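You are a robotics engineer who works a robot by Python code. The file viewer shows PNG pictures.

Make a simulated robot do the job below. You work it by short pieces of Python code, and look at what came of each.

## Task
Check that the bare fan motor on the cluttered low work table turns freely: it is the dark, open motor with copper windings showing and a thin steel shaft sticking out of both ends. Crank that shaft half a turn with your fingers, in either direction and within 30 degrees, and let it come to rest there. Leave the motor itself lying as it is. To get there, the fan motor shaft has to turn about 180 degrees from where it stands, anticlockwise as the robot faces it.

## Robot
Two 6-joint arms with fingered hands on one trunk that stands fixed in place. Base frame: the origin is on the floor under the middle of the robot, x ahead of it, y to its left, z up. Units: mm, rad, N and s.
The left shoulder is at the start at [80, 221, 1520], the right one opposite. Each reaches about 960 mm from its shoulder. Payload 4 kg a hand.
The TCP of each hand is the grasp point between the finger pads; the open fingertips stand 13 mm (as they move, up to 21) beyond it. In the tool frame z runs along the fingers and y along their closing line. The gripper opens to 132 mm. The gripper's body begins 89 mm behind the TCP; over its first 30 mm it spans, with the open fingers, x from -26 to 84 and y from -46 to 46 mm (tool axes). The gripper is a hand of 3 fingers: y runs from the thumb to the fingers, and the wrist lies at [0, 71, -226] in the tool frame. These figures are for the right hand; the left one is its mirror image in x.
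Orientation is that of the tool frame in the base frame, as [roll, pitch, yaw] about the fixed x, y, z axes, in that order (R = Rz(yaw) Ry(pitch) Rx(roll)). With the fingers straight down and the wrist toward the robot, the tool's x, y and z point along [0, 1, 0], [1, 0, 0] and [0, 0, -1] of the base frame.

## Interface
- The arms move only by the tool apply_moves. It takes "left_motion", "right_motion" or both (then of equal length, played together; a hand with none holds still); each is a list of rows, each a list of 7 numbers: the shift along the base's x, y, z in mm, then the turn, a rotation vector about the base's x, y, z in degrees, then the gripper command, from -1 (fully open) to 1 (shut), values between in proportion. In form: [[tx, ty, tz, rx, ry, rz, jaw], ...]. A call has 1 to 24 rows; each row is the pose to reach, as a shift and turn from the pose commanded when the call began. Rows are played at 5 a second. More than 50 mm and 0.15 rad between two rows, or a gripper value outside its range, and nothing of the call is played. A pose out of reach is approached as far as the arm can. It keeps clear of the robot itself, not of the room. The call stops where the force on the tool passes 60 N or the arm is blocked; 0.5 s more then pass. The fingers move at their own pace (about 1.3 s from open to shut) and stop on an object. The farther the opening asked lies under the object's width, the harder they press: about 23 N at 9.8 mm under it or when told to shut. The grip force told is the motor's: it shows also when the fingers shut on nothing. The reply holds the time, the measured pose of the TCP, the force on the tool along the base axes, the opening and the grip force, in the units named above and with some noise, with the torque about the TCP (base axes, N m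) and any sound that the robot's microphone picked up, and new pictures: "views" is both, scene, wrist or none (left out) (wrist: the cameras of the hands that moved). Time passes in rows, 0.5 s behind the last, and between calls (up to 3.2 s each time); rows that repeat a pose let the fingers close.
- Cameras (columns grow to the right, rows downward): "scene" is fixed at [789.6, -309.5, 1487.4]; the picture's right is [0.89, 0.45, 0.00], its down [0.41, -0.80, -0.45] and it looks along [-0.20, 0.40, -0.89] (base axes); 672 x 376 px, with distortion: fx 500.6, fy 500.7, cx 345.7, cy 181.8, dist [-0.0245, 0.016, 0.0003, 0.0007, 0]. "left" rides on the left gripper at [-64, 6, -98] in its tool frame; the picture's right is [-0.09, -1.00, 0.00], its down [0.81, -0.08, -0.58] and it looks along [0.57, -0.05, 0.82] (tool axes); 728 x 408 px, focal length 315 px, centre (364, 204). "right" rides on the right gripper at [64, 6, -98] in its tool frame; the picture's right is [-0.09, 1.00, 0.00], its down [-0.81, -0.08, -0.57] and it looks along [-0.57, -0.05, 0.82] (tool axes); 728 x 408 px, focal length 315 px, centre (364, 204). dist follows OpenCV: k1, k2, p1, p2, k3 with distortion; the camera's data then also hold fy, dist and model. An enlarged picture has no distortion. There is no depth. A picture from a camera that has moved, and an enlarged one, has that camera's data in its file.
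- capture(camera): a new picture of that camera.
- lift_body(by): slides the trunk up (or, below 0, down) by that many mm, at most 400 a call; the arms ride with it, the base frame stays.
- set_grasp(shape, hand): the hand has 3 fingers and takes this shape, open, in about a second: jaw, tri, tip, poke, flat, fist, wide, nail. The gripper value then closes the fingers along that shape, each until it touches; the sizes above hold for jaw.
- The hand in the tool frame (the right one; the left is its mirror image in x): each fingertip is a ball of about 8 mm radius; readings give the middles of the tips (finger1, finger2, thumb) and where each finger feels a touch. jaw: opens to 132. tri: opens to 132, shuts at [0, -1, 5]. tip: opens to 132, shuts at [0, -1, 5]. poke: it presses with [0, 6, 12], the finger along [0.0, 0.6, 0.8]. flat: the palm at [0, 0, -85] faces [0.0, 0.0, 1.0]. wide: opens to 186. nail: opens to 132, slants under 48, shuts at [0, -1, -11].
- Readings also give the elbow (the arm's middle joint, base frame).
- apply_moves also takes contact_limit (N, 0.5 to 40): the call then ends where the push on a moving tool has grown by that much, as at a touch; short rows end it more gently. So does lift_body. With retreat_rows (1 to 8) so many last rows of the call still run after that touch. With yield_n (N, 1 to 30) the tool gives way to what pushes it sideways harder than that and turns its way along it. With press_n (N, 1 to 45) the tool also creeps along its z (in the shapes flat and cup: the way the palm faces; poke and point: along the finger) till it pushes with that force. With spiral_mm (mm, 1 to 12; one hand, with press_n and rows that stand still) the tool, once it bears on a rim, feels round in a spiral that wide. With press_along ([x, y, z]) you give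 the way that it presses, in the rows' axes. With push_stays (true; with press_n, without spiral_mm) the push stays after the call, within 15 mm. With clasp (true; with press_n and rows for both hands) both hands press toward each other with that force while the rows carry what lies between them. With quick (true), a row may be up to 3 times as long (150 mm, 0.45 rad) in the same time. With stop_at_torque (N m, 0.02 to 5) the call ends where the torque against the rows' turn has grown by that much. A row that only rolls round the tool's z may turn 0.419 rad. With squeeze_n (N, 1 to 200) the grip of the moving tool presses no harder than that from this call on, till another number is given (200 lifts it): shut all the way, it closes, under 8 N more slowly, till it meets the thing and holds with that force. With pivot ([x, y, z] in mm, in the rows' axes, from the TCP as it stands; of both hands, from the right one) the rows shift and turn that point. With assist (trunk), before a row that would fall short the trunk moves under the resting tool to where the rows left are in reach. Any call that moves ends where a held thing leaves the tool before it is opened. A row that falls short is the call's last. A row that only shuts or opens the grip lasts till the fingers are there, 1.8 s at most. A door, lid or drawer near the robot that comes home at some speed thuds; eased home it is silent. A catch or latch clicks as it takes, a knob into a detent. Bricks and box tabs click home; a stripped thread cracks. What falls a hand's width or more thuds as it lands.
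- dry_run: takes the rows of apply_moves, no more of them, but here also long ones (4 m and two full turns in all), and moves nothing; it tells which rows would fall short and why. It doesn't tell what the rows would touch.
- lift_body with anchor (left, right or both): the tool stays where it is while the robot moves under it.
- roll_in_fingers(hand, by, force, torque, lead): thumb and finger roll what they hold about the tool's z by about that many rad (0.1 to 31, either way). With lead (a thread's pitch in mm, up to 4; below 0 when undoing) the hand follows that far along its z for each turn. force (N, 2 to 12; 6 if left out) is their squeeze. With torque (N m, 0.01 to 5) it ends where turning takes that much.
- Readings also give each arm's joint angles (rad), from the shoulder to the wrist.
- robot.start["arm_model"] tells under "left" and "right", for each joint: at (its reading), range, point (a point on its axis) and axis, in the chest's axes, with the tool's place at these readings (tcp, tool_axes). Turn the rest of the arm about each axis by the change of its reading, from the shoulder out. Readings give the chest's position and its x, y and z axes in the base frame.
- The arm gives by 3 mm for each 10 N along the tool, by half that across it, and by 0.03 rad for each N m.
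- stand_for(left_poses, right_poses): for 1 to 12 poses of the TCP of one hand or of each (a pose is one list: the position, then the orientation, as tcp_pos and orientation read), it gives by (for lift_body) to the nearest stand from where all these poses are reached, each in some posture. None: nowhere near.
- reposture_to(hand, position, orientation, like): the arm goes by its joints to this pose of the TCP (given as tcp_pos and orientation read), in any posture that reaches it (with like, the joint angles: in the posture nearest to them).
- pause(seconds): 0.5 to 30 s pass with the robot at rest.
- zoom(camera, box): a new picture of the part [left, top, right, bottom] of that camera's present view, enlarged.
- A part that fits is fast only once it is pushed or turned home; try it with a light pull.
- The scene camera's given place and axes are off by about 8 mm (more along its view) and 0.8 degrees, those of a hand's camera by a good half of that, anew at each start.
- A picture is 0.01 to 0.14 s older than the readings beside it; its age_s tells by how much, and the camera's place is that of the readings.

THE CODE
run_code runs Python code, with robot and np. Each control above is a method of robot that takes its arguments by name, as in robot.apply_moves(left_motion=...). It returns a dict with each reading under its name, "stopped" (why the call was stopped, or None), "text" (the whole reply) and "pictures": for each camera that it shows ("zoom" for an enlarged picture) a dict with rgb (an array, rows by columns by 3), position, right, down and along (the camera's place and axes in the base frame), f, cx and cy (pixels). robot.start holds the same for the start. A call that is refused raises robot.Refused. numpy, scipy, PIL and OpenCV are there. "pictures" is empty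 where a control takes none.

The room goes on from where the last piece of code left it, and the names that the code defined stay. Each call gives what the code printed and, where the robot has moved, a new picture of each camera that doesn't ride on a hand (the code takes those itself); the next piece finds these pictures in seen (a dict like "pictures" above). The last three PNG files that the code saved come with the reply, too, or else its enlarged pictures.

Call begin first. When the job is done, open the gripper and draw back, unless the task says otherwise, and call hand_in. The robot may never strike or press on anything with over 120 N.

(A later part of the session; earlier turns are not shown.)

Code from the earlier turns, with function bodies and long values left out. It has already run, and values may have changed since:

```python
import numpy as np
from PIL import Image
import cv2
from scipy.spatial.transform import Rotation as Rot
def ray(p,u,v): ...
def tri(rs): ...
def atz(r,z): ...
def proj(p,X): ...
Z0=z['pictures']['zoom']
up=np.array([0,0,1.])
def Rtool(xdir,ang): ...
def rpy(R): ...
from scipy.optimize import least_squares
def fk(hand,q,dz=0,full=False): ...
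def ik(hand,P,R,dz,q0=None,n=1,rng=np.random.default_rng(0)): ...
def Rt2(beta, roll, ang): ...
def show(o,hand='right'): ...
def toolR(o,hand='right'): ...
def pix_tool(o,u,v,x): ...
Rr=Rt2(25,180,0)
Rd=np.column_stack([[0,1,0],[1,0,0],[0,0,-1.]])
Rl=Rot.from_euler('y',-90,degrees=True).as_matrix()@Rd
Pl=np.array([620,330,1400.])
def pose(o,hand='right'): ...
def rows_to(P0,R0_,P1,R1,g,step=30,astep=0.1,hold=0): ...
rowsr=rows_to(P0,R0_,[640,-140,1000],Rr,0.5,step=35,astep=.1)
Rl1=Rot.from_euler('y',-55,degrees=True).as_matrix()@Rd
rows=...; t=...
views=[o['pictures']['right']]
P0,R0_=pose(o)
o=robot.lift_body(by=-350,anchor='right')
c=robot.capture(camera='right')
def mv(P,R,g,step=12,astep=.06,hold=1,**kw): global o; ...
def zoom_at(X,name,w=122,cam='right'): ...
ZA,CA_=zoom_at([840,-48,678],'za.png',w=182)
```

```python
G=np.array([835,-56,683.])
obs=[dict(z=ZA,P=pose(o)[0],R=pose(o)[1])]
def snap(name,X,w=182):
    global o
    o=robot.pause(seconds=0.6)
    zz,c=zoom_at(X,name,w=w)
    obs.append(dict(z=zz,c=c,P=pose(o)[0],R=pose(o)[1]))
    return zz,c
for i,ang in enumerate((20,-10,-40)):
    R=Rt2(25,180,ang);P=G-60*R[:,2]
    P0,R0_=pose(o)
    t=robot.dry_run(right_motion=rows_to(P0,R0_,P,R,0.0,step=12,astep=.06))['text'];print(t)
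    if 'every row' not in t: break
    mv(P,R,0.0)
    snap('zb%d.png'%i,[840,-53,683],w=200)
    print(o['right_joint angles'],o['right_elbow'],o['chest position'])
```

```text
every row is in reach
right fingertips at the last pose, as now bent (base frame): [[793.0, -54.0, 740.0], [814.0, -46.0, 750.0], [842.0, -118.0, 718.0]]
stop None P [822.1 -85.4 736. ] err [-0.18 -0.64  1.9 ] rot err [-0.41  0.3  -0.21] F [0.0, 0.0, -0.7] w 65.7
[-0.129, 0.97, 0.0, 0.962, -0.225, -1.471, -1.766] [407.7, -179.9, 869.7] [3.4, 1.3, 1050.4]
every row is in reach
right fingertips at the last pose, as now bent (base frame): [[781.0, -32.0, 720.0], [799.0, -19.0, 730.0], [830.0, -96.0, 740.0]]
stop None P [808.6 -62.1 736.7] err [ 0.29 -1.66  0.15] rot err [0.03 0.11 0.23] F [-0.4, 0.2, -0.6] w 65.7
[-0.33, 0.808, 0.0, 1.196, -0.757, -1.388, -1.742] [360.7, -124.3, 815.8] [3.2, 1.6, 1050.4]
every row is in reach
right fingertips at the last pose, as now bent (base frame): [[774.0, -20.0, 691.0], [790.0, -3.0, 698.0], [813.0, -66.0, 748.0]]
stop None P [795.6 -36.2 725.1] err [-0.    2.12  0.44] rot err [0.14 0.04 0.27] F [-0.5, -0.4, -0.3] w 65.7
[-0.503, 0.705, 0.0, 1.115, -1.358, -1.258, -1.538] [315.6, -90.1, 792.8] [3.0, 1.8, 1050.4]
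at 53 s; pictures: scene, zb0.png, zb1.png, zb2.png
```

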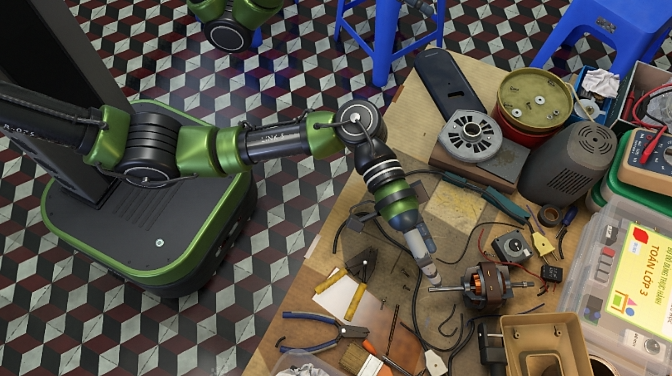

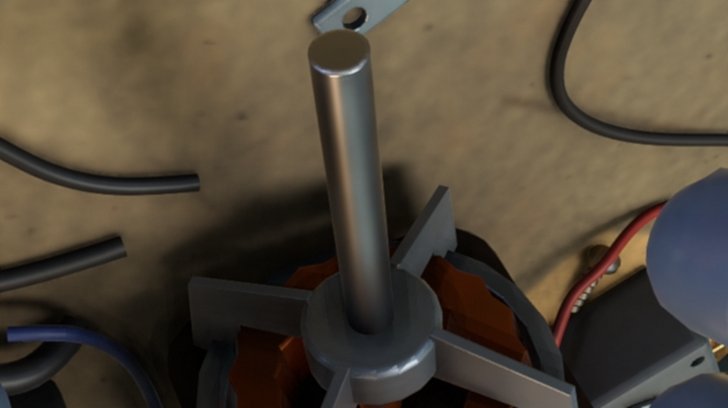

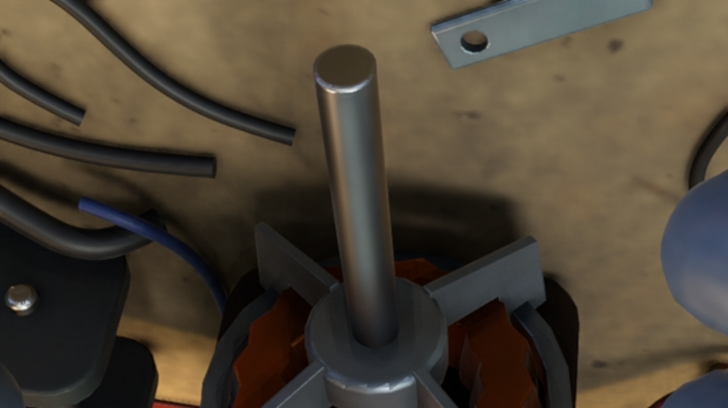

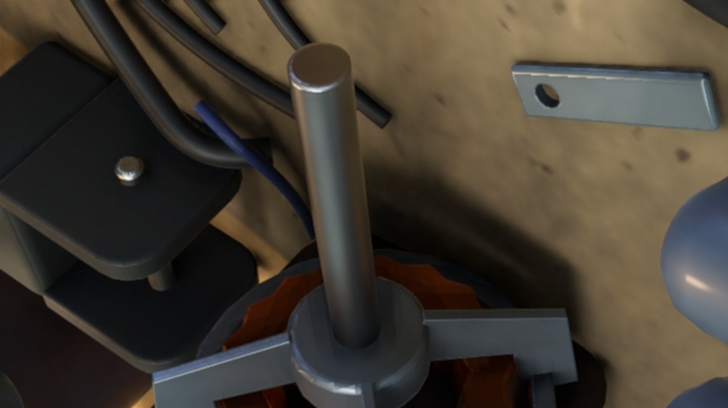

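```python
feat=dict(tip=[(300,63),(339,52),(345,68),(319,67)],root=[(338,346),(369,318),(376,328),(356,329)],
 hole=[(396,58),(354,18),(475,41),(547,95)],wire=[(231,184),(199,183),(295,136),(387,122)],
 wire2=[(155,228),(124,246),(215,167),None],blue=[(28,278),(8,333),(80,204),(199,105)])
for k,v in feat.items():
    print(k,tri([ray(ob['z'],*uv) for ob,uv in zip(obs,v) if uv]))
def camc(ob,x,key='z'):
    c=dict(ob[key]);R=ob['R'];dR=R@Rot.from_rotvec(x[3:6]).as_matrix()@R.T
    c['position']=c['position']+R@x[:3]
    for k in ('right','down','along'): c[k]=dR@c[k]
    return c
for ob in obs: print(ob['R'].T@(ob['z']['position']-ob['P']))
names=list(feat)
X0=np.concatenate([tri([ray(ob['z'],*uv) for ob,uv in zip(obs,feat[k]) if uv])[0] for k in names])
def res(x):
    r=[]
    for j,k in enumerate(names):
        for ob,uv in zip(obs,feat[k]):
            if uv: r+=list((proj(camc(ob,x),x[6+3*j:9+3*j])-uv)/3)
    return np.r_[r,x[:3]/3,x[3:6]/0.006]
s=least_squares(res,np.r_[np.zeros(6),X0]);print(s.x[:3],np.degrees(s.x[3:6]));print(s.x[6:].reshape(-1,3));print(np.abs(s.fun).max(),s.fun.std())
T,Ro=s.x[6:9],s.x[9:12];print((Ro-T)/np.linalg.norm(Ro-T),np.linalg.norm(Ro-T))
print('scene',tri([ray(Z0,124,206)]+[ray(ob['z'],*uv) for ob,uv in zip(obs,feat['tip'])]))
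d=atz(ray(Z0,520,185),684)-atz(ray(Z0,124,206),684);print(d/np.linalg.norm(d),np.linalg.norm(d))
Image.fromarray(obs[2]['c']['rgb']).resize((1456,816),Image.LANCZOS).save('r.png')
```

```text
tip (array([814.59, -69.21, 685.92]), [1.14, 1.92, 1.43, 1.4])
root (array([864.08, -41.24, 685.89]), [1.27, 1.94, 1.49, 1.83])
hole (array([829.62, -45.12, 651.98]), [1.22, 2.0, 1.46, 1.42])
wire (array([864.97, -61.64, 652.35]), [1.26, 1.88, 1.39, 1.55])
wire2 (array([883.18, -70.76, 649.07]), [1.33, 1.5, 1.31])
blue (array([894.25, -91.82, 660.95]), [1.16, 2.33, 1.31, 1.55])
[ 64.19   5.08 -99.33]
[ 65.22   4.7  -98.66]
[ 64.15   7.73 -97.34]
[ 65.42   5.2  -97.03]
[-0.01  1.77 -1.63] [-1.12  0.18  0.29]
[[812.34 -65.22 685.05]
 [862.23 -36.96 684.92]
 [826.66 -40.58 651.46]
 [862.85 -56.98 650.6 ]
 [881.3  -65.82 647.6 ]
 [893.37 -87.48 657.86]]
3.268488469539267 1.1070986064638269
[ 0.87  0.49 -0.  ] 57.34217725264041
scene (array([815.51, -68.33, 685.26]), [2.64, 1.62, 2.39, 0.83, 1.49])
[0.87 0.5  0.  ] 172.6846710622218
at 53 s; pictures: r.png
```

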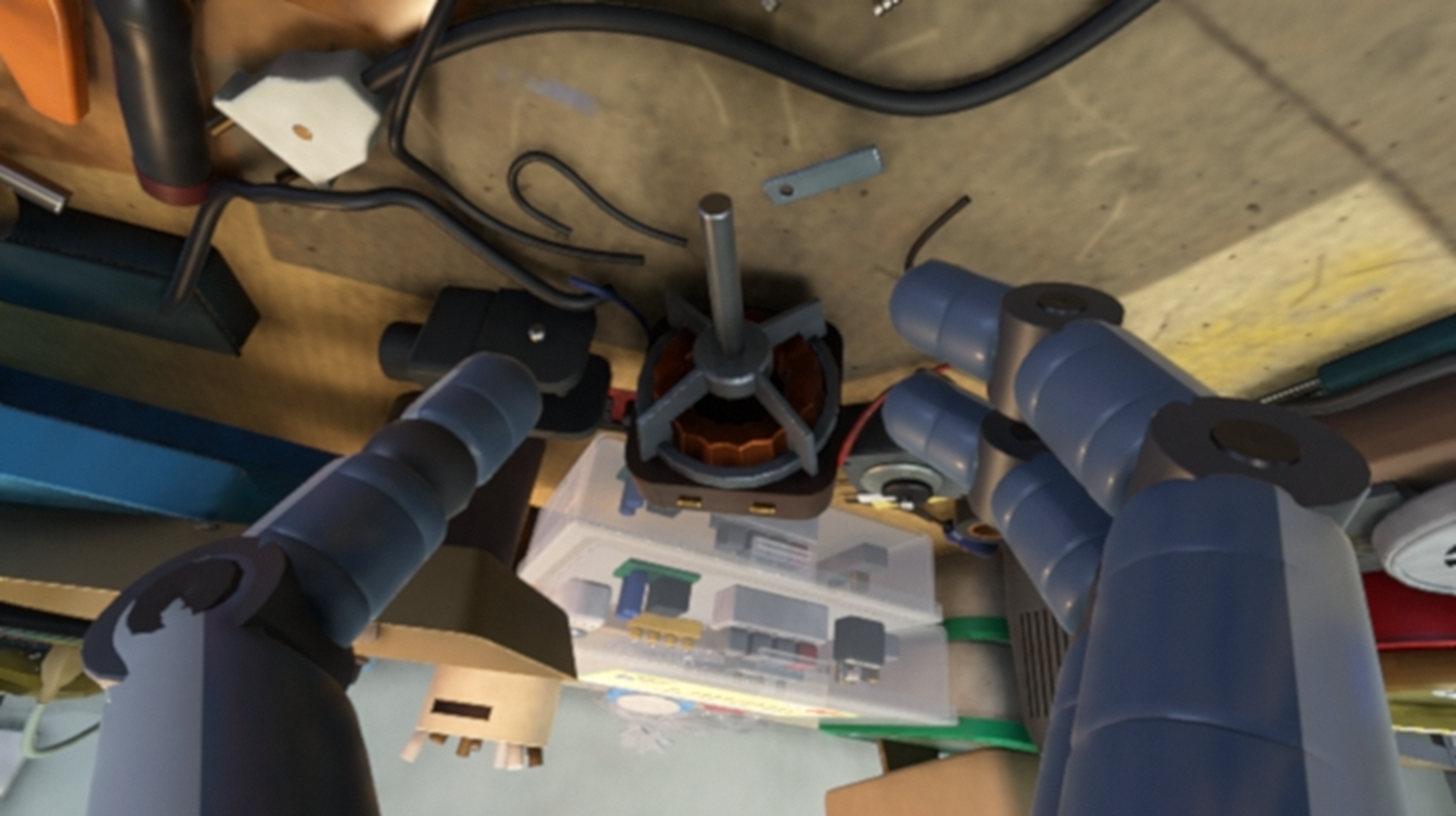

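```python
from PIL import ImageDraw
def avg_read(n=6):
    Ps=[];Rs=[];Ft=[]
    global o
    for i in range(n):
        o=robot.pause(seconds=0.5);Ps.append(o['right_tcp_pos']);Rs.append(toolR(o));Ft.append(o['right_fingertips'])
    return np.mean(Ps,0),Rot.from_matrix(np.array(Rs)).mean().as_matrix(),np.mean(Ft,0),np.std(Ps,0),np.std(Ft,0)
R=Rt2(25,180,-10);mv(G-45*R[:,2],R,0.6)
Pm,Rm,Ft,sp,sf=avg_read();print(Pm,sp,Ft,sf)
cs=[robot.capture(camera='right') for i in range(4)]
print(cs[0].keys())
for c in cs:
    c=c['pictures']['right'];print(Rm.T@(c['position']-Pm),Rm.T@c['along'],Rm.T@c['right'])
zz=robot.zoom(camera='right',box=[244,110,486,246])['pictures']['zoom']
im=Image.fromarray(zz['rgb']);d=ImageDraw.Draw(im)
for f in Ft:
    X=Pm+Rm@f;u,v=proj(zz,X);rr=zz['f']*8/((X-zz['position'])@zz['along'])
    d.ellipse([u-rr,v-rr,u+rr,v+rr],outline='red');print(u,v,rr)
im.save('cal.png');ZC=zz
zt,c=zoom_at([816,-66,685],'tip.png',w=60)
zr,c=zoom_at([880,-30,685],'rotor.png',w=150)
Image.fromarray((255*(zr['rgb']/255.)**0.45).astype(np.uint8)).save('rotor.png')
```

```text
stop None P [814.5 -60.7 721.7] err [-0.48 -1.37 -1.46] rot err [ 0.09  0.29 -0.04] F [-0.4, -0.1, 0.2] w 25.8
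[814.5  -60.92 721.6 ] [0.   0.04 0.  ] [[ 12.   21.2   5.8]
 [-11.6  20.7   5.4]
 [ -0.1 -23.    4.3]] [[0. 0. 0.]
 [0. 0. 0.]
 [0. 0. 0.]]
dict_keys(['stopped', 'text', 'taken', 'pictures'])
[ 63.3    5.23 -97.52] [-0.57 -0.06  0.82] [-0.09  1.    0.  ]
[ 63.3    5.23 -97.52] [-0.57 -0.06  0.82] [-0.09  1.    0.  ]
[ 63.3    5.23 -97.52] [-0.57 -0.06  0.82] [-0.09  1.    0.  ]
[ 63.3    5.23 -97.52] [-0.57 -0.06  0.82] [-0.09  1.    0.  ]
535.2277423286894 123.28935711347276 66.83751349612366
529.9496200106772 285.57714081736617 59.830922711182
189.52563511530767 243.8833570298117 62.33888564785877
at 59 s; pictures: scene, cal.png, tip.png, rotor.png
```

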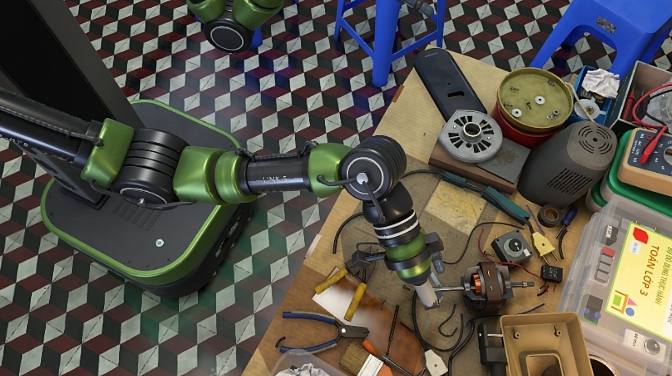

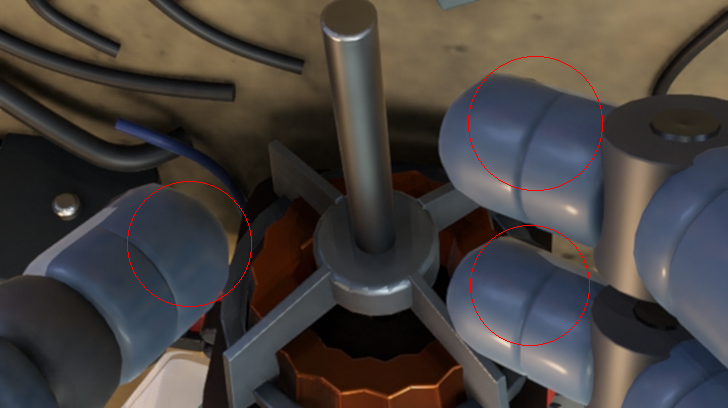

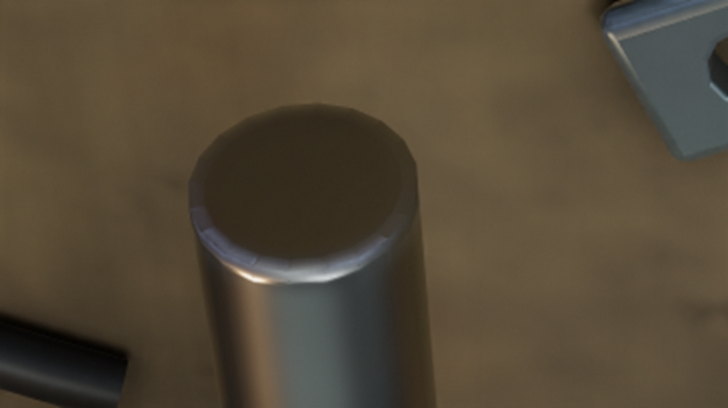

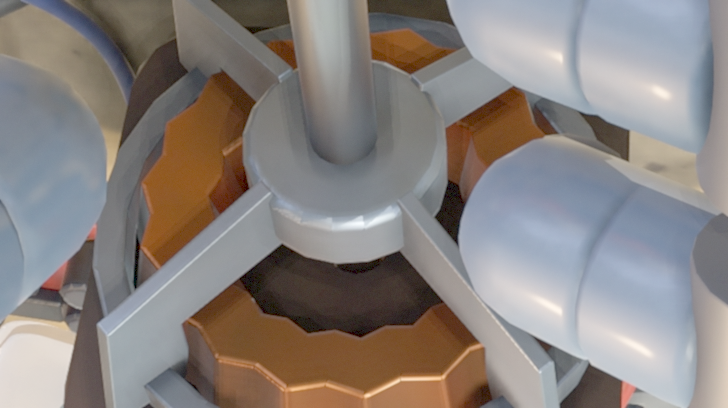

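```python
obs.append(dict(z=ZC,P=Pm,R=Rm))
for k in feat: feat[k]=feat[k][:4]+[None]
feat['tip'][4]=(348,18);feat['root'][4]=(374,238);feat['wire'][4]=(303,67);feat['wire2'][4]=(234,93);feat['blue'][4]=(117,125)
tips_px=[(505,142),(507,297),(167,245)];tips_t=np.array([[12,21,5.2],[-12,21,5.2],[0,-22,4.1]])
CN=np.array([64,6,-98.])
def camv(i,x,xv):
    ob=obs[i];c=dict(ob['z']);R=ob['R']
    dR=Rot.from_rotvec(xv[3:6]).as_matrix()@R@Rot.from_rotvec(x[3:6]).as_matrix()@R.T
    base=0.5*(c['position']+ob['P']+R@CN)
    c['position']=base+R@x[:3]+xv[:3]
    for k in ('right','down','along'): c[k]=dR@c[k]
    return c
def camtool(c,R,x):
    c=dict(c);dR=Rot.from_rotvec(x[3:6]).as_matrix()
    c['position']=CN+x[:3]
    for k in ('right','down','along'): c[k]=dR@R.T@c[k]
    return c
nv=len(obs);nf=len(names)
def res(x):
    r=[];xv=x[6+3*nf:].reshape(nv,6)
    for j,k in enumerate(names):
        for i,uv in enumerate(feat[k]):
            if uv: r+=list((proj(camv(i,x,xv[i]),x[6+3*j:9+3*j])-uv)/1.5)
    ct=camtool(ZC,Rm,x)
    for X,uv in zip(tips_t,tips_px): r+=list((proj(ct,X)-uv)/4)
    return np.r_[r,x[:3]/3,x[3:6]/0.007,(xv[:,:3]/0.7).ravel(),(xv[:,3:]/0.002).ravel()]
s=least_squares(res,np.r_[np.zeros(6),X0,np.zeros(6*nv)],x_scale='jac');XC=s.x[:6].copy()
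print(s.x[:3],np.degrees(s.x[3:6]));print(s.x[6:6+3*nf].reshape(-1,3));print(np.abs(s.fun).max(),s.fun.std())
print(s.x[6+3*nf:].reshape(nv,6)*[1,1,1,57,57,57])
cov=np.linalg.inv(s.jac.T@s.jac);print(np.sqrt(np.diag(cov))[:12])
T,Ro=s.x[6:9].copy(),s.x[9:12].copy();np.set_printoptions(precision=3);print((Ro-T)/np.linalg.norm(Ro-T),np.linalg.norm(Ro-T))
ct=camtool(ZC,Rm,XC);print([proj(ct,X) for X in tips_t])
c=camv(4,s.x,s.x[-6:]);print('diam',(417-189)/zt['f']*((T-c['position'])@c['along']),zt['f'])
```

```text
[-0.21  2.47  0.91] [-0.11  0.1  -0.22]
[[812.97 -66.39 685.65]
 [861.97 -38.57 685.59]
 [827.57 -42.58 652.15]
 [862.81 -58.81 652.31]
 [878.36 -68.48 652.34]
 [892.16 -88.61 660.73]]
1.7353844508964755 0.4255298946120834
[[-0.41  0.52  0.23  0.05  0.03  0.03]
 [ 0.4   0.18  0.37 -0.01 -0.05  0.01]
 [ 0.12 -0.21 -0.27  0.02  0.01 -0.02]
 [-0.1  -0.36 -0.21 -0.02  0.   -0.02]
 [-0.   -0.12 -0.12 -0.    0.02 -0.01]]
[0.92 0.69 1.24 0.01 0.01 0.   1.14 0.67 1.   1.55 0.87 1.05]
[ 0.87   0.494 -0.001] 56.34947839761908
[array([504.245, 135.612]), array([504.98, 297.56]), array([168.693, 251.942])]
diam 7.882297919654211 3775.8
at 59 s; pictures: none, as the robot has not moved
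```

```python
a=(Ro-T);a[2]=0;a/=np.linalg.norm(a);p=np.cross(up,a)
SG=24.;G=T+a*SG;PIV=np.array([0,0,4.6]);BETA=25
def tgt(ang,back=0,off=np.zeros(3)):
    R=Rt2(BETA,180,ang);return G-R@(PIV+np.array([0,0,back])+off),R
def meas():
    c=robot.capture(camera='right')['pictures']['right'];P,R=pose(o)
    return 0.5*(P+c['position']-R@CN),R
Pc,Rc=meas()
errs=[]
def go(poses,g,hold=2,**kw):
    global o,Pc,Rc
    rows=[list(map(float,np.r_[P-Pc,np.degrees(Rot.from_matrix(R@Rc.T).as_rotvec()),g])) for P,R in poses]
    rows+=[rows[-1]]*hold
    kw.setdefault('views','none')
    o=robot.apply_moves(right_motion=rows,**kw)
    Pm,Rm=meas()
    if o['stopped']:
        print('STOPPED',o['stopped']);Pc,Rc=Pm,Rm
    else: Pc,Rc=poses[-1]
    e=np.r_[Pm-poses[-1][0],np.degrees(Rot.from_matrix(Rm@poses[-1][1].T).as_rotvec())];errs.append(e)
    print('err',e.round(2),'F',o.get('right_mean force',o['right_contact_force']),'w',o['right_grip_width'],'grip',o['right_grasp_force'])
    return o
go([tgt(t,42) for t in np.linspace(-10,20,9)[1:]],0.6)
go([tgt(20,b) for b in (38,34,30)],0.6,contact_limit=3)
go([tgt(20,b) for b in (27,24,20)],0.6,contact_limit=3)
BOX=[244,100,486,236]
def look(name,back=None,box=BOX):
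    zz=robot.zoom(camera='right',box=box)['pictures']['zoom']
    ct=camtool(zz,zz_R(zz),XC)
    im=Image.fromarray(zz['rgb']);d=ImageDraw.Draw(im)
    if back is not None:
        at=np.array([-np.cos(np.radians(BETA)),0,np.sin(np.radians(BETA))])
        for s_ in (0,SG,56.3):
            X=PIV+[0,0,back]+at*(s_-SG);u,v=proj(ct,X);d.line([u-6,v,u+6,v],fill='red');d.line([u,v-6,u,v+6],fill='red');print(s_,round(u,1),round(v,1))
    if name: im.save(name)
    return zz
CAX=np.column_stack([ZC['right'],ZC['down'],ZC['along']])
CT=np.mean([ob['R'].T@np.column_stack([ob['z']['right'],ob['z']['down'],ob['z']['along']]) for ob in obs],0);print(CT)
def zz_R(zz): return np.column_stack([zz['right'],zz['down'],zz['along']])@np.linalg.inv(CT)
zz=look('a.png',20)
```

```text
err [-0.76  0.22  0.57 -0.18  0.14 -0.21] F [0.1, 0.39, -0.54] w 25.7 grip 0.0
err [ 0.05 -0.81  0.04 -0.18  0.14 -0.27] F [-0.39, 0.11, 0.32] w 25.7 grip 0.0
err [-1.02 -0.4   0.16 -0.2   0.19 -0.27] F [0.36, 0.01, -0.09] w 25.7 grip 0.0
[[-0.093 -0.815 -0.572]
 [ 0.996 -0.076 -0.053]
 [-0.    -0.575  0.818]]
0 321.0 75.8
24.0 340.4 194.2
56.3 358.7 306.4
at 63 s; pictures: scene, a.png
```

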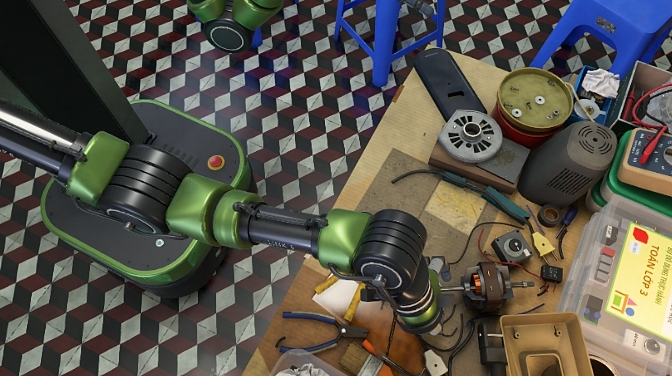

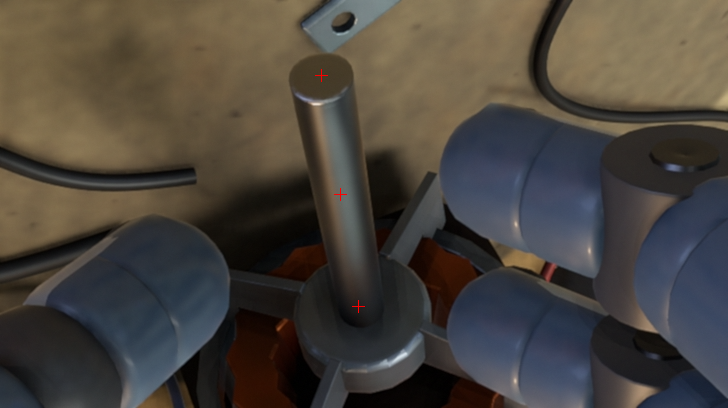

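```python
go([tgt(20,b) for b in (16,12,8,4,2,0)],0.6,contact_limit=3)
zz=look('a.png',0)
if not o['stopped']:
    go([tgt(t) for t in np.linspace(20,-10,11)[1:]],0.6,contact_limit=3);zz=look('b.png',0)
if not o['stopped']:
    go([tgt(t) for t in np.linspace(-10,-40,11)[1:]],0.6,contact_limit=3);zz=look('c.png',0)
print(o['right_joint angles'],o['chest position'])
```

```text
err [-0.83  0.9   0.99 -0.18  0.14 -0.27] F [0.37, -0.1, -0.56] w 25.7 grip 0.1
0 314.8 145.7
24.0 337.8 268.2
56.3 358.6 378.9
err [-1.27  1.3   0.29  0.   -0.05 -0.05] F [-0.31, 0.23, 0.07] w 25.7 grip 0.0
0 314.9 145.7
24.0 337.9 268.2
56.3 358.8 378.8
err [-0.58  0.77  0.43 -0.29 -0.08 -0.04] F [0.18, -0.22, 0.08] w 25.7 grip 0.1
0 314.9 145.7
24.0 337.9 268.2
56.3 358.8 378.9
[-0.459, 0.798, 0.0, 0.845, -1.419, -1.194, -1.361] [3.1, 1.8, 1050.4]
at 70 s; pictures: scene, a.png, b.png, c.png
```

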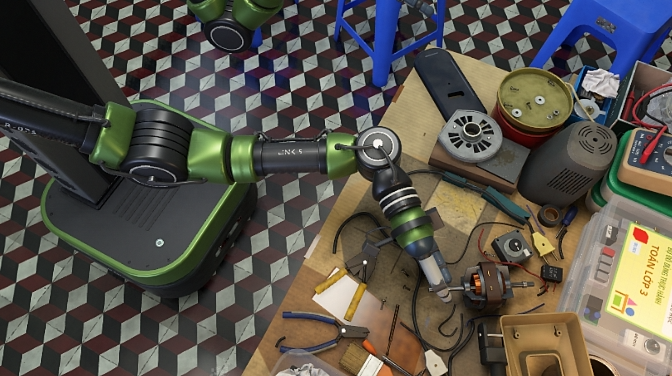

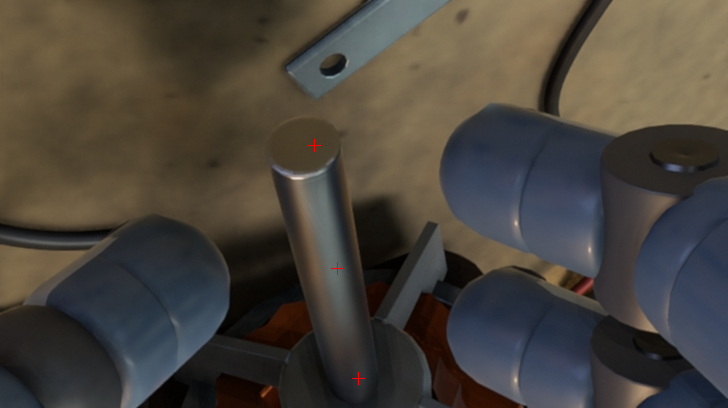

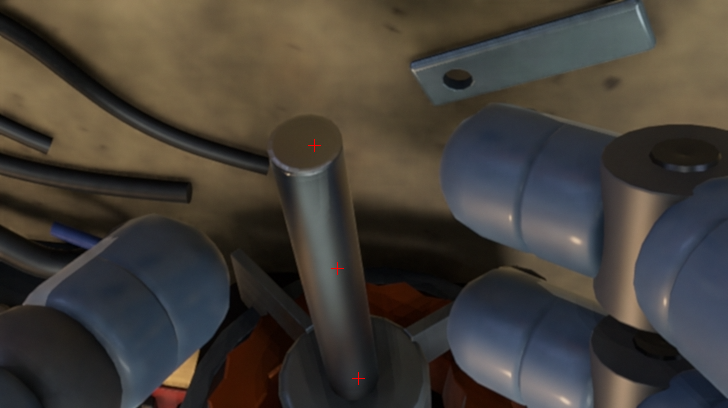

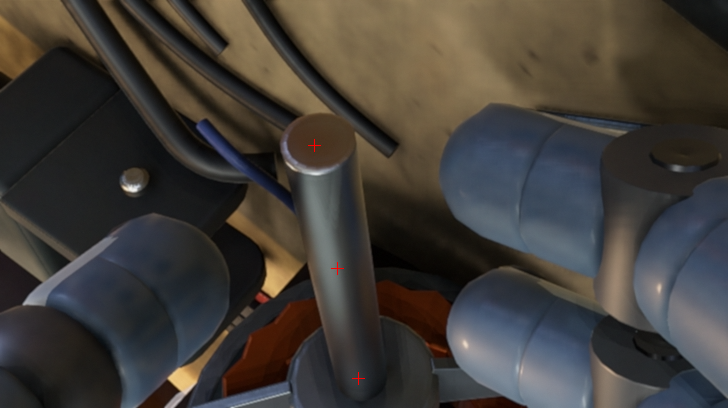

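```python
def offy(ang): return np.array([0,np.interp(ang,[-40,-10,20],[0.1,-1.1,-1.2]),0])
def tg(ang,back=0): return tgt(ang,back,off=-offy(ang))
TB=[319,132,379,166]
def avgzoom(box,n=6,cam='right'):
    ims=[]
    for i in range(n):
        zz=robot.zoom(camera=cam,box=box)['pictures']['zoom'];ims.append(zz['rgb'].astype(float))
    return np.mean(ims,0),np.std(ims,0).mean()
def enh(im,sig=25,gain=6):
    g=im.mean(2);h=cv2.GaussianBlur(g,(0,0),1.2)-cv2.GaussianBlur(g,(0,0),sig)
    return np.clip(128+gain*h,0,255).astype(np.uint8)
refs={}
refs[-40],sd=avgzoom(TB);print(sd)
side={};side[-40],sd=avgzoom([292,135,412,205])
go([tg(t) for t in np.linspace(-40,-10,11)[1:]],0.6,contact_limit=3);zz=look('b.png',0)
refs[-10],sd=avgzoom(TB);side[-10],sd=avgzoom([292,135,412,205])
go([tg(t) for t in np.linspace(-10,20,11)[1:]],0.6,contact_limit=3);zz=look('a.png',0)
refs[20],sd=avgzoom(TB);side[20],sd=avgzoom([292,135,412,205])
top=np.hstack([refs[k][:,150:560] for k in (20,-10,-40)]).astype(np.uint8)
bot=np.hstack([np.dstack([enh(refs[k],10,8)[:,150:560]]*3) for k in (20,-10,-40)])
b2=np.hstack([np.dstack([enh(side[k],5,12)[:,150:560]]*3) for k in (20,-10,-40)])
Image.fromarray(np.vstack([top,bot,b2[:408]])).save('refs.png')
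```

```text
2.3181475901980098
err [-1.89  1.28  0.47 -0.07 -0.03 -0.13] F [0.18, -0.02, -0.31] w 25.7 grip 0.0
0 314.8 145.6
24.0 337.9 268.1
56.3 358.7 378.7
err [-0.17  0.41  0.41 -0.42 -0.13 -0.4 ] F [0.08, 0.54, -0.02] w 25.7 grip 0.0
0 314.9 145.7
24.0 337.9 268.1
56.3 358.7 378.8
at 76 s; pictures: scene, b.png, a.png, refs.png
```

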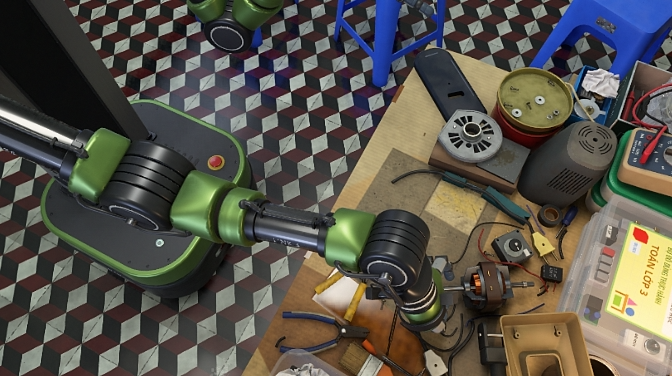

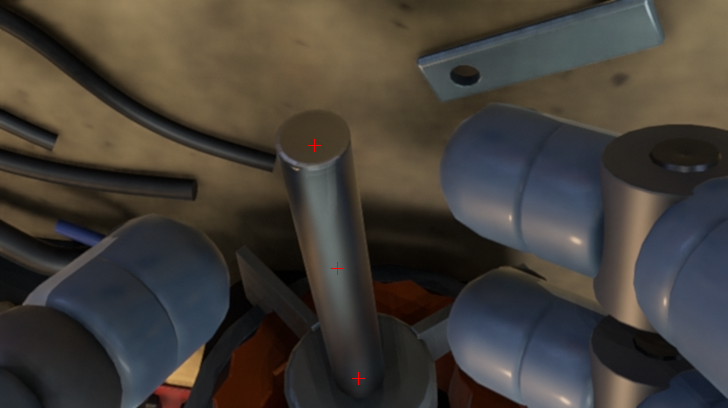

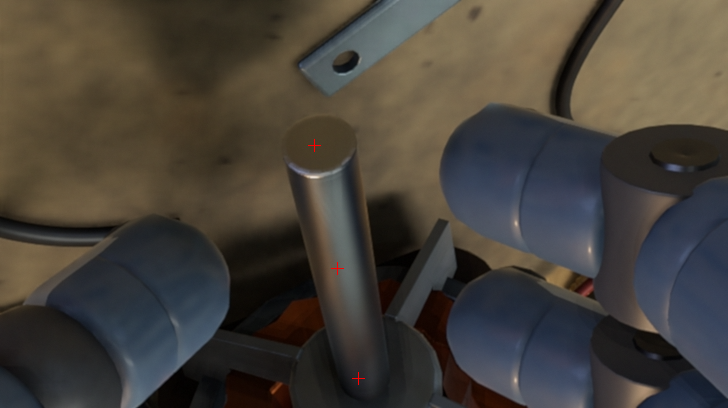

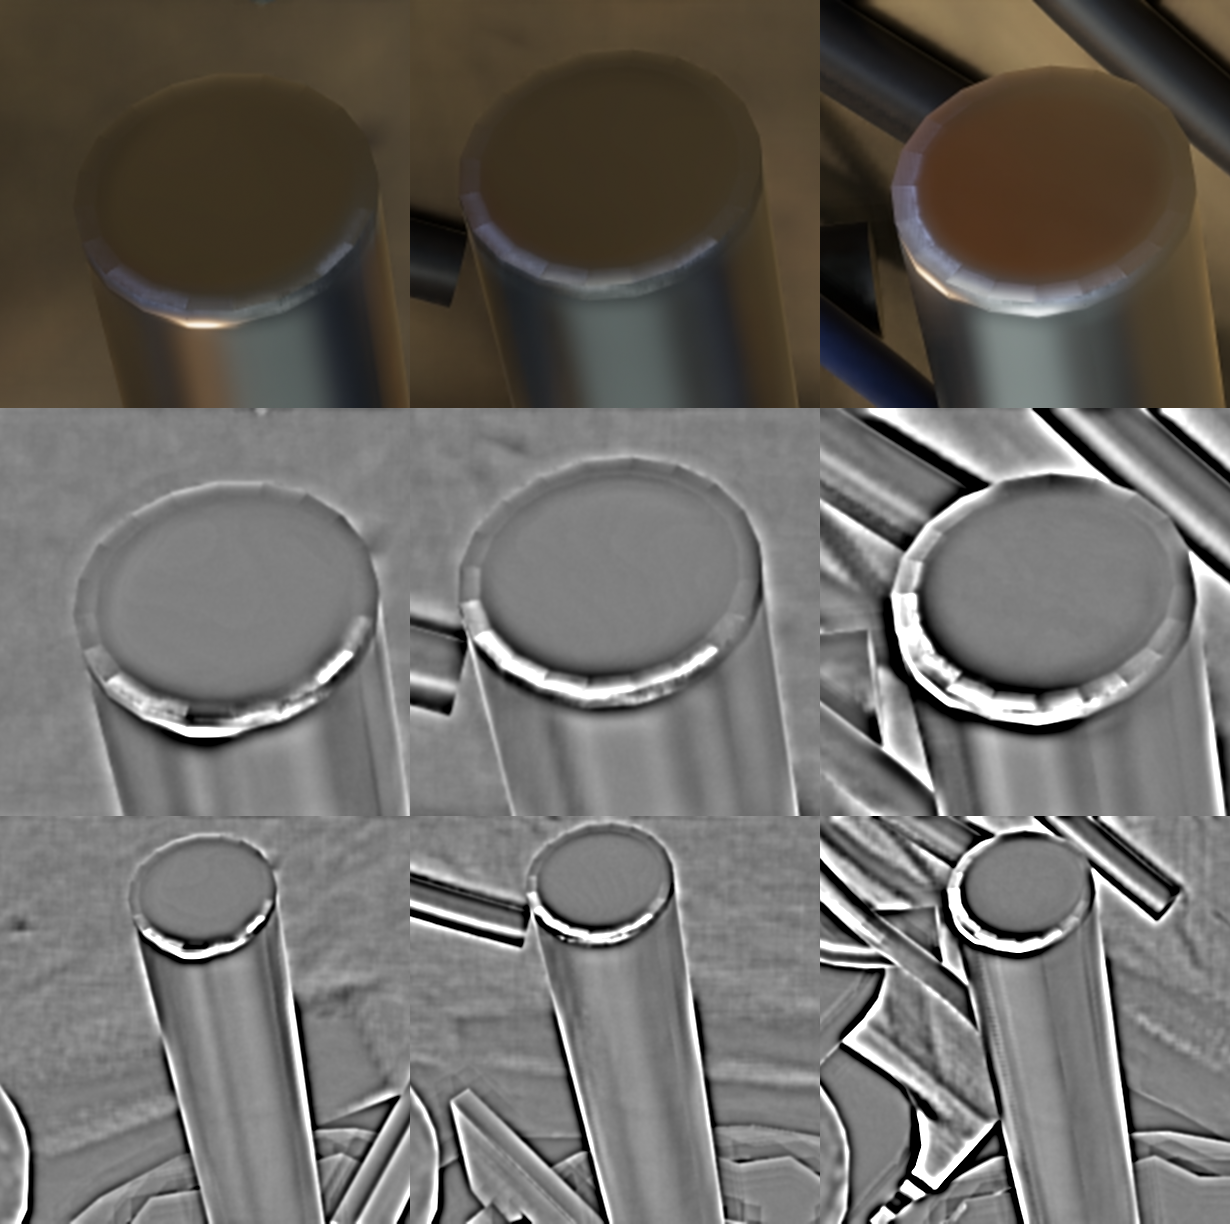

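```python
from scipy.ndimage import map_coordinates
from scipy.optimize import minimize
zz=robot.zoom(camera='right',box=TB)['pictures']['zoom'];CTZ=camtool(zz,zz_R(zz),XC)
at=np.array([-np.cos(np.radians(BETA)),0,np.sin(np.radians(BETA))])
e1=np.array([-np.sin(np.radians(BETA)),0,-np.cos(np.radians(BETA))]);e2=np.cross(at,e1)   # e1: toward the palm; angle positive about +a
def projs(c,X):
    d=X-c['position'];zz=d@c['along']
    return np.stack([c['cx']+c['f']*(d@c['right'])/zz,c['cy']+c['f']*(d@c['down'])/zz],-1)
X0t=PIV-at*SG
def ring(r,h,ph): return projs(CTZ,X0t+h*at+r*(np.cos(ph)[:,None]*e1+np.sin(ph)[:,None]*e2))
def fitc(im):
    g=cv2.GaussianBlur(np.log(im+20).astype(np.float32),(0,0),1.5)
    ph=np.radians(np.arange(85,276,3.));c0=projs(CTZ,X0t)
    pts=[ring(3.97,.55,ph)];pin=[ring(3.8,.55,ph)];pout=[ring(4.14,.55,ph)]
    vd=X0t-CTZ['position'];n=np.cross(at,vd);n/=np.linalg.norm(n)
    for sg in (1,-1):
        H=np.linspace(1,5,12)[:,None]
        pin.append(projs(CTZ,X0t+H*at+sg*3.8*n));pout.append(projs(CTZ,X0t+H*at+sg*4.14*n))
    pin=np.vstack(pin);pout=np.vstack(pout)
    def sc(x):
        A=(pin-c0)*x[2]+c0+x[:2];B=(pout-c0)*x[2]+c0+x[:2]
        va=np.stack([map_coordinates(g[...,k],A[:,::-1].T,order=1,mode='nearest') for k in range(3)],1)
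        vb=np.stack([map_coordinates(g[...,k],B[:,::-1].T,order=1,mode='nearest') for k in range(3)],1)
        return -np.sqrt(np.linalg.norm(va-vb,axis=1)+1e-4).mean()
    best=min(((sc(np.array([dx,dy,1.])),dx,dy) for dx in range(-90,91,5) for dy in range(-70,71,5)))
    s=minimize(sc,[best[1],best[2],1.],method='Nelder-Mead',options=dict(initial_simplex=np.array([best[1],best[2],1.])+np.array([[0,0,0],[3,0,0],[0,3,0],[0,0,.02]])))
    return s.x
PH=np.radians(np.arange(-150,150,.25))
def unwrap(im,x):
    c0=projs(CTZ,X0t);out=[]
    for t in np.linspace(-.6,1.5,42):
        r=3.4+.6*min(t,1);h=.55*max(t,0)
        A=(ring(r,h,PH)-c0)*x[2]+c0+x[:2]
        out.append(np.stack([map_coordinates(im[...,k],A[:,::-1].T,order=1,mode='nearest') for k in range(3)],1))
    return np.array(out)
def phase(u,N=20):
    g=np.log(u.mean(2)+20)[14:28].mean(0);from scipy.ndimage import gaussian_filter1d as gf
    e=np.abs(gf(g,2,order=1)-gf(g,12,order=1));e=np.sqrt(e)
    w=np.exp(-(PH/np.radians(100))**4);e=e-gf(e,60)
    c=(w*e*np.exp(1j*N*PH)).sum();return np.degrees(np.angle(c))/N,abs(c)
log=[]
def rec(label,ang,im=None,n=4):
    if im is None: im,_=avgzoom(TB,n)
    x=fitc(im);u=unwrap(im,x);log.append(dict(label=label,ang=ang,im=im,x=x,u=u))
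    ph,amp=phase(u)
    print(label,ang,'centre mm',(x[:2]/37.5).round(2),'scale',x[2].round(3),'facet phase in hand %.1f in room %.1f amp %.1f'%(ph,(ph+ang)%18,amp))
def sheet(items,name='sheet.png'):
    rows=[]
    for it in items:
        u=it['u'];g=np.log(u.mean(2)+20);h=g-cv2.GaussianBlur(g,(0,0),sigmaX=25,sigmaY=.1)
        im=Image.fromarray(np.vstack([np.clip(u*1.5,0,255),np.dstack([np.clip(128+600*h,0,255)]*3)]).astype(np.uint8))
        d=ImageDraw.Draw(im);d.text((3,3),'%s %s'%(it['label'],it['ang']),fill='yellow')
        for k in range(-144,145,18): d.line([(k+150)*4,0,(k+150)*4,5],fill='red')
        rows.append(np.array(im))
    Image.fromarray(np.vstack(rows)).save(name)
for k in (-40,-10,20): rec('ref',k,refs[k])
for it in log: print([ (N,round(phase(it['u'],N)[1],1)) for N in (16,18,20,22,24)])
sheet(log)
```

```text
ref -40 centre mm [ 0.21 -0.83] scale 0.998 facet phase in hand 1.7 in room 15.7 amp 2.6
ref -10 centre mm [-0.31 -1.2 ] scale 0.994 facet phase in hand 8.7 in room 16.7 amp 3.4
ref 20 centre mm [ 0.38 -0.46] scale 1.01 facet phase in hand -2.3 in room 17.7 amp 3.5
[(16, np.float64(1.2)), (18, np.float64(0.6)), (20, np.float64(2.6)), (22, np.float64(2.0)), (24, np.float64(0.9))]
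[(16, np.float64(0.8)), (18, np.float64(1.2)), (20, np.float64(3.4)), (22, np.float64(1.5)), (24, np.float64(0.9))]
[(16, np.float64(0.2)), (18, np.float64(1.0)), (20, np.float64(3.5)), (22, np.float64(0.2)), (24, np.float64(0.4))]
at 76 s; pictures: sheet.png
```

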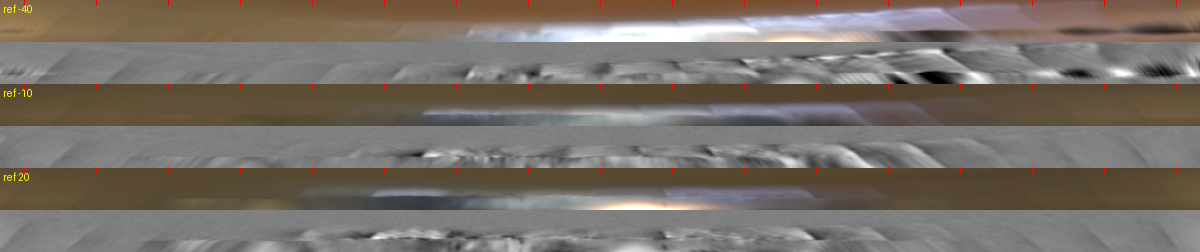

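```python
S_before=robot.zoom(camera='scene',box=[430,255,542,318])['pictures']['zoom']['rgb']
go([tg(20)],0.8,hold=1,squeeze_n=5);rec('near',20);print(o['right_fingertips'])
go([tg(20)],1.0,hold=4,squeeze_n=5);print(o['text']);rec('shut',20)
zz=look('a.png',0);sheet(log[-3:])
```

```text
err [-0.12  0.31  0.41 -0.42 -0.13 -0.4 ] F [0.07, -0.2, 0.09] w 12.7 grip 0.0
near 20 centre mm [ 0.44 -0.55] scale 1.014 facet phase in hand -2.4 in room 17.6 amp 4.1
[[11.6, 15.0, 4.8], [-12.0, 15.1, 5.6], [0.1, -16.7, 3.9]]
err [ 0.13  0.51  0.46 -0.42 -0.13 -0.4 ] F [-0.31, 0.21, -0.12] w 2.5 grip 5.5
t: 78.3
left_tcp_pos: [619.0, 332.6, 927.9]
left_orientation: [1.568, 0.002, 1.569]
left_contact_force: [-0.1, -0.5, 0.2]
left_mean force: [-0.04, 0.09, -0.08]
left_ft_torque: [-0.04, 0.01, 0.02]
left_grip_width: 131.8
left_grasp_force: 0.1
left_shape: jaw
left_fingertips: [[-12.6, 74.3, 4.9], [11.8, 73.7, 4.8], [-1.0, -74.6, 3.8]]
left_joint angles: [0.342, 0.314, 0.0, 2.396, 0.274, -1.852, -0.145]
left_elbow: [223.4, 267.1, 707.9]
right_tcp_pos: [832.5, -57.0, 689.8]
right_orientation: [2.768, 0.408, -2.787]
right_contact_force: [0.9, 0.6, 0.5]
right_mean force: [-0.31, 0.21, -0.12]
right_ft_torque: [0.03, 0.0, -0.03]
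right_grip_width: 2.5
right_grasp_force: 5.5
right_shape: jaw
right_fingertips: [[12.2, 10.1, 5.2], [-12.1, 9.9, 4.5], [-0.2, -10.1, 3.8]]
right_touch: [[10.6, 4.1, 2.9], [-9.7, 3.8, 7.7], [-0.2, -2.5, 4.8]]
right_joint angles: [-0.171, 0.991, 0.0, 0.78, -0.255, -1.319, -1.681]
right_elbow: [411.1, -164.7, 877.6]
right joints allow a turn about the tool's z of: [0.349, -1.047]
trunk travel left (down, up): [-303.0, 537.0]
chest position: [3.6, 1.4, 1050.4]
chest axes: [[1.0, 0.0, -0.0035], [0.0, 1.0, -0.0006], [0.0035, 0.0006, 1.0]]
shut 20 centre mm [ 0.5  -0.47] scale 1.036 facet phase in hand -5.2 in room 14.8 amp 3.6
0 314.9 145.6
24.0 338.0 268.1
56.3 358.8 378.8
at 78 s; pictures: scene, a.png, sheet.png
```

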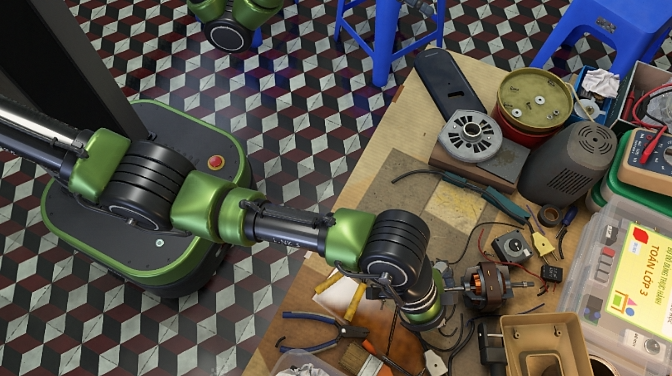

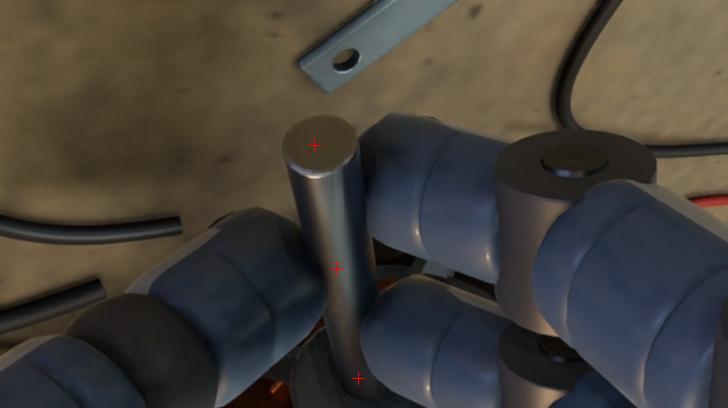

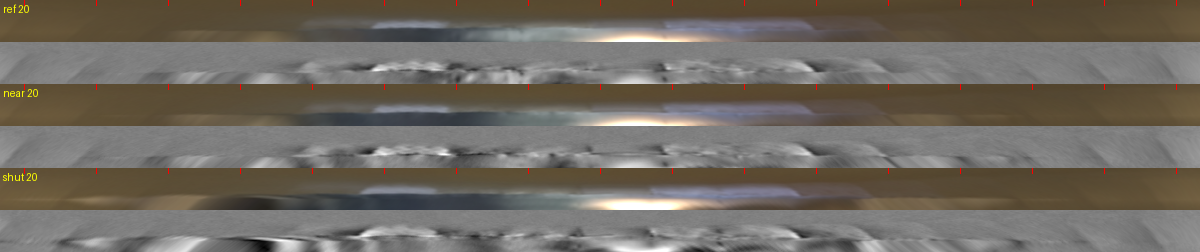

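```python
def stroke(a0,a1,step=7.5):
    n=int(np.ceil(abs(a1-a0)/step-1e-6));angs=np.linspace(a0,a1,n+1)
    for u,v in zip(angs[:-1],angs[1:]):
        go([tg(t) for t in np.linspace(u,v,4)[1:]],1.0,hold=2,contact_limit=5)
        rec('turn',round(v,1),n=3);print('    touch',o.get('right_touch'))
        if o['stopped'] or np.abs(log[-1]['x'][:2]/37.5).max()>2.2: print('halt');return False
    return True
n0=len(log)-1
ok=stroke(20,-10)
zz=look('a.png',0);sheet(log[n0:])
```

```text
err [-0.92  0.09  0.3  -0.09 -0.08 -0.36] F [1.44, -0.08, -0.12] w 2.6 grip 5.4
turn 12.5 centre mm [ 0.33 -0.35] scale 1.015 facet phase in hand -6.5 in room 6.0 amp 4.0
    touch [[9.6, 4.5, 2.7], [-10.0, 3.5, 8.5], [0.0, -2.5, 4.9]]
err [-1.68  1.22  1.54 -0.28 -0.11 -0.44] F [0.81, -0.13, -0.3] w 2.6 grip 5.3
turn 5.0 centre mm [ 0.79 -0.52] scale 1.006 facet phase in hand -5.7 in room 17.3 amp 3.5
    touch [[9.5, 4.2, 2.5], [-10.1, 3.8, 7.6], [-0.1, -3.4, 4.9]]
err [-1.25  1.32  0.07  0.04 -0.12 -0.37] F [-0.04, 0.06, -0.91] w 3.2 grip 5.1
turn -2.5 centre mm [ 0.63 -0.76] scale 1.001 facet phase in hand -8.2 in room 7.3 amp 1.4
    touch [[11.4, 3.2, 3.1], [-9.0, 3.8, 8.0], [-0.4, -2.2, 4.6]]
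err [-1.4   1.43  0.46  0.09 -0.27 -0.36] F [1.06, -0.22, -0.54] w 3.2 grip 4.7
turn -10.0 centre mm [ 0.52 -0.95] scale 0.995 facet phase in hand -6.3 in room 1.7 amp 1.6
    touch [[10.6, 4.3, 2.7], [-10.0, 4.3, 7.9], [-0.2, -2.1, 5.3]]
0 314.8 145.7
24.0 337.8 268.1
56.3 358.6 378.8
at 84 s; pictures: scene, a.png, sheet.png
```

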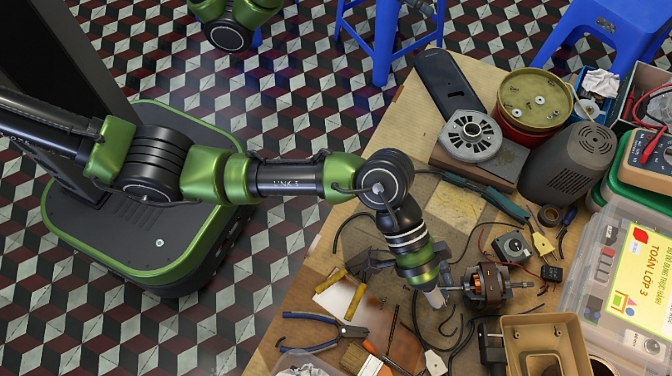

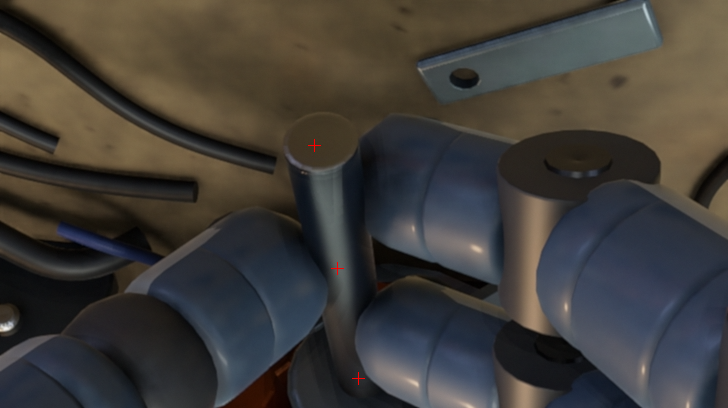

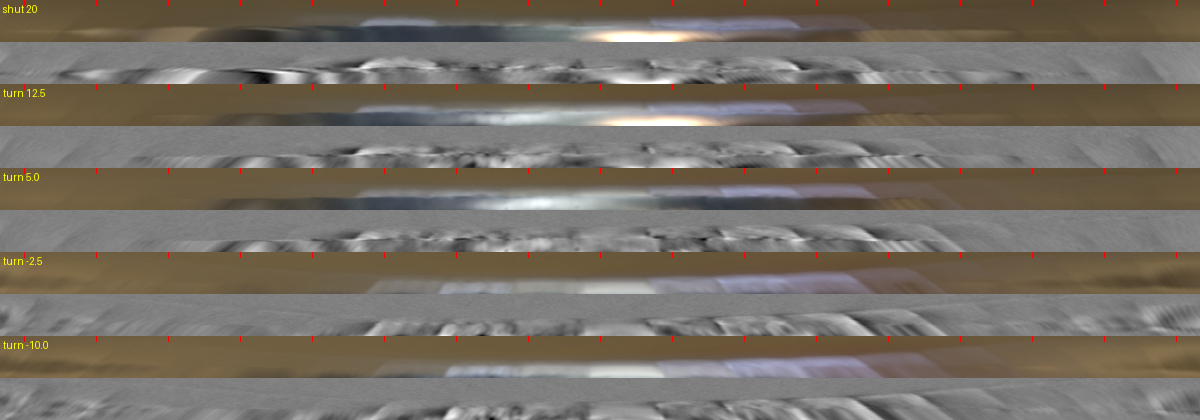

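```python
n0=len(log)-1
ok=stroke(-10,-40)
if ok:
    go([tg(-40)],0.8,hold=3);rec('open',-40)
    go([tg(-40)],0.68,hold=3);rec('open2',-40)
zz=look('a.png',0);sheet(log[n0:])
```

```text
err [-1.71  0.97  0.81 -0.13  0.1  -0.32] F [-0.59, -0.06, -0.22] w 2.9 grip 4.3
turn -17.5 centre mm [ 0.48 -0.8 ] scale 1.015 facet phase in hand -3.3 in room 15.2 amp 4.1
    touch [[10.9, 4.6, 2.5], [-9.6, 4.2, 7.3], [-0.9, -3.3, 4.9]]
err [-1.7   1.36  0.67 -0.09  0.23 -0.22] F [-0.8, 0.29, 0.14] w 2.9 grip 5.5
turn -25.0 centre mm [ 0.53 -1.06] scale 1.02 facet phase in hand -3.2 in room 7.8 amp 4.0
    touch [[11.6, 3.9, 3.3], [-10.2, 3.7, 8.0], [0.2, -2.9, 4.7]]
err [-1.02  0.35  0.55 -0.01  0.1  -0.17] F [-0.65, -0.68, 0.17] w 3.2 grip 5.3
turn -32.5 centre mm [ 0.28 -1.4 ] scale 1.004 facet phase in hand -1.3 in room 2.2 amp 3.7
    touch [[11.7, 4.6, 2.7], [-10.1, 3.6, 7.7], [1.6, -2.3, 4.9]]
err [-1.06 -0.21  0.67  0.04 -0.24 -0.23] F [-1.09, -1.31, 0.16] w 2.8 grip 5.0
turn -40.0 centre mm [-0.09 -1.67] scale 1.005 facet phase in hand -0.4 in room 13.6 amp 3.0
    touch [[10.4, 4.9, 4.3], [-9.6, 4.1, 8.2], [1.7, -4.3, 6.6]]
err [-0.35  0.23  1.06  0.07 -0.12 -0.25] F [-0.28, -0.56, 0.3] w 11.2 grip 0.1
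open -40 centre mm [-0.1  -1.81] scale 1.006 facet phase in hand -0.4 in room 13.6 amp 3.5
err [-0.45  0.23  1.06  0.07 -0.12 -0.25] F [-0.13, 0.04, 0.09] w 18.7 grip 0.0
open2 -40 centre mm [-0.13 -1.82] scale 1.002 facet phase in hand -0.3 in room 13.7 amp 2.6
0 314.9 145.7
24.0 337.9 268.1
56.3 358.8 378.8
at 92 s; pictures: scene, a.png, sheet.png
```

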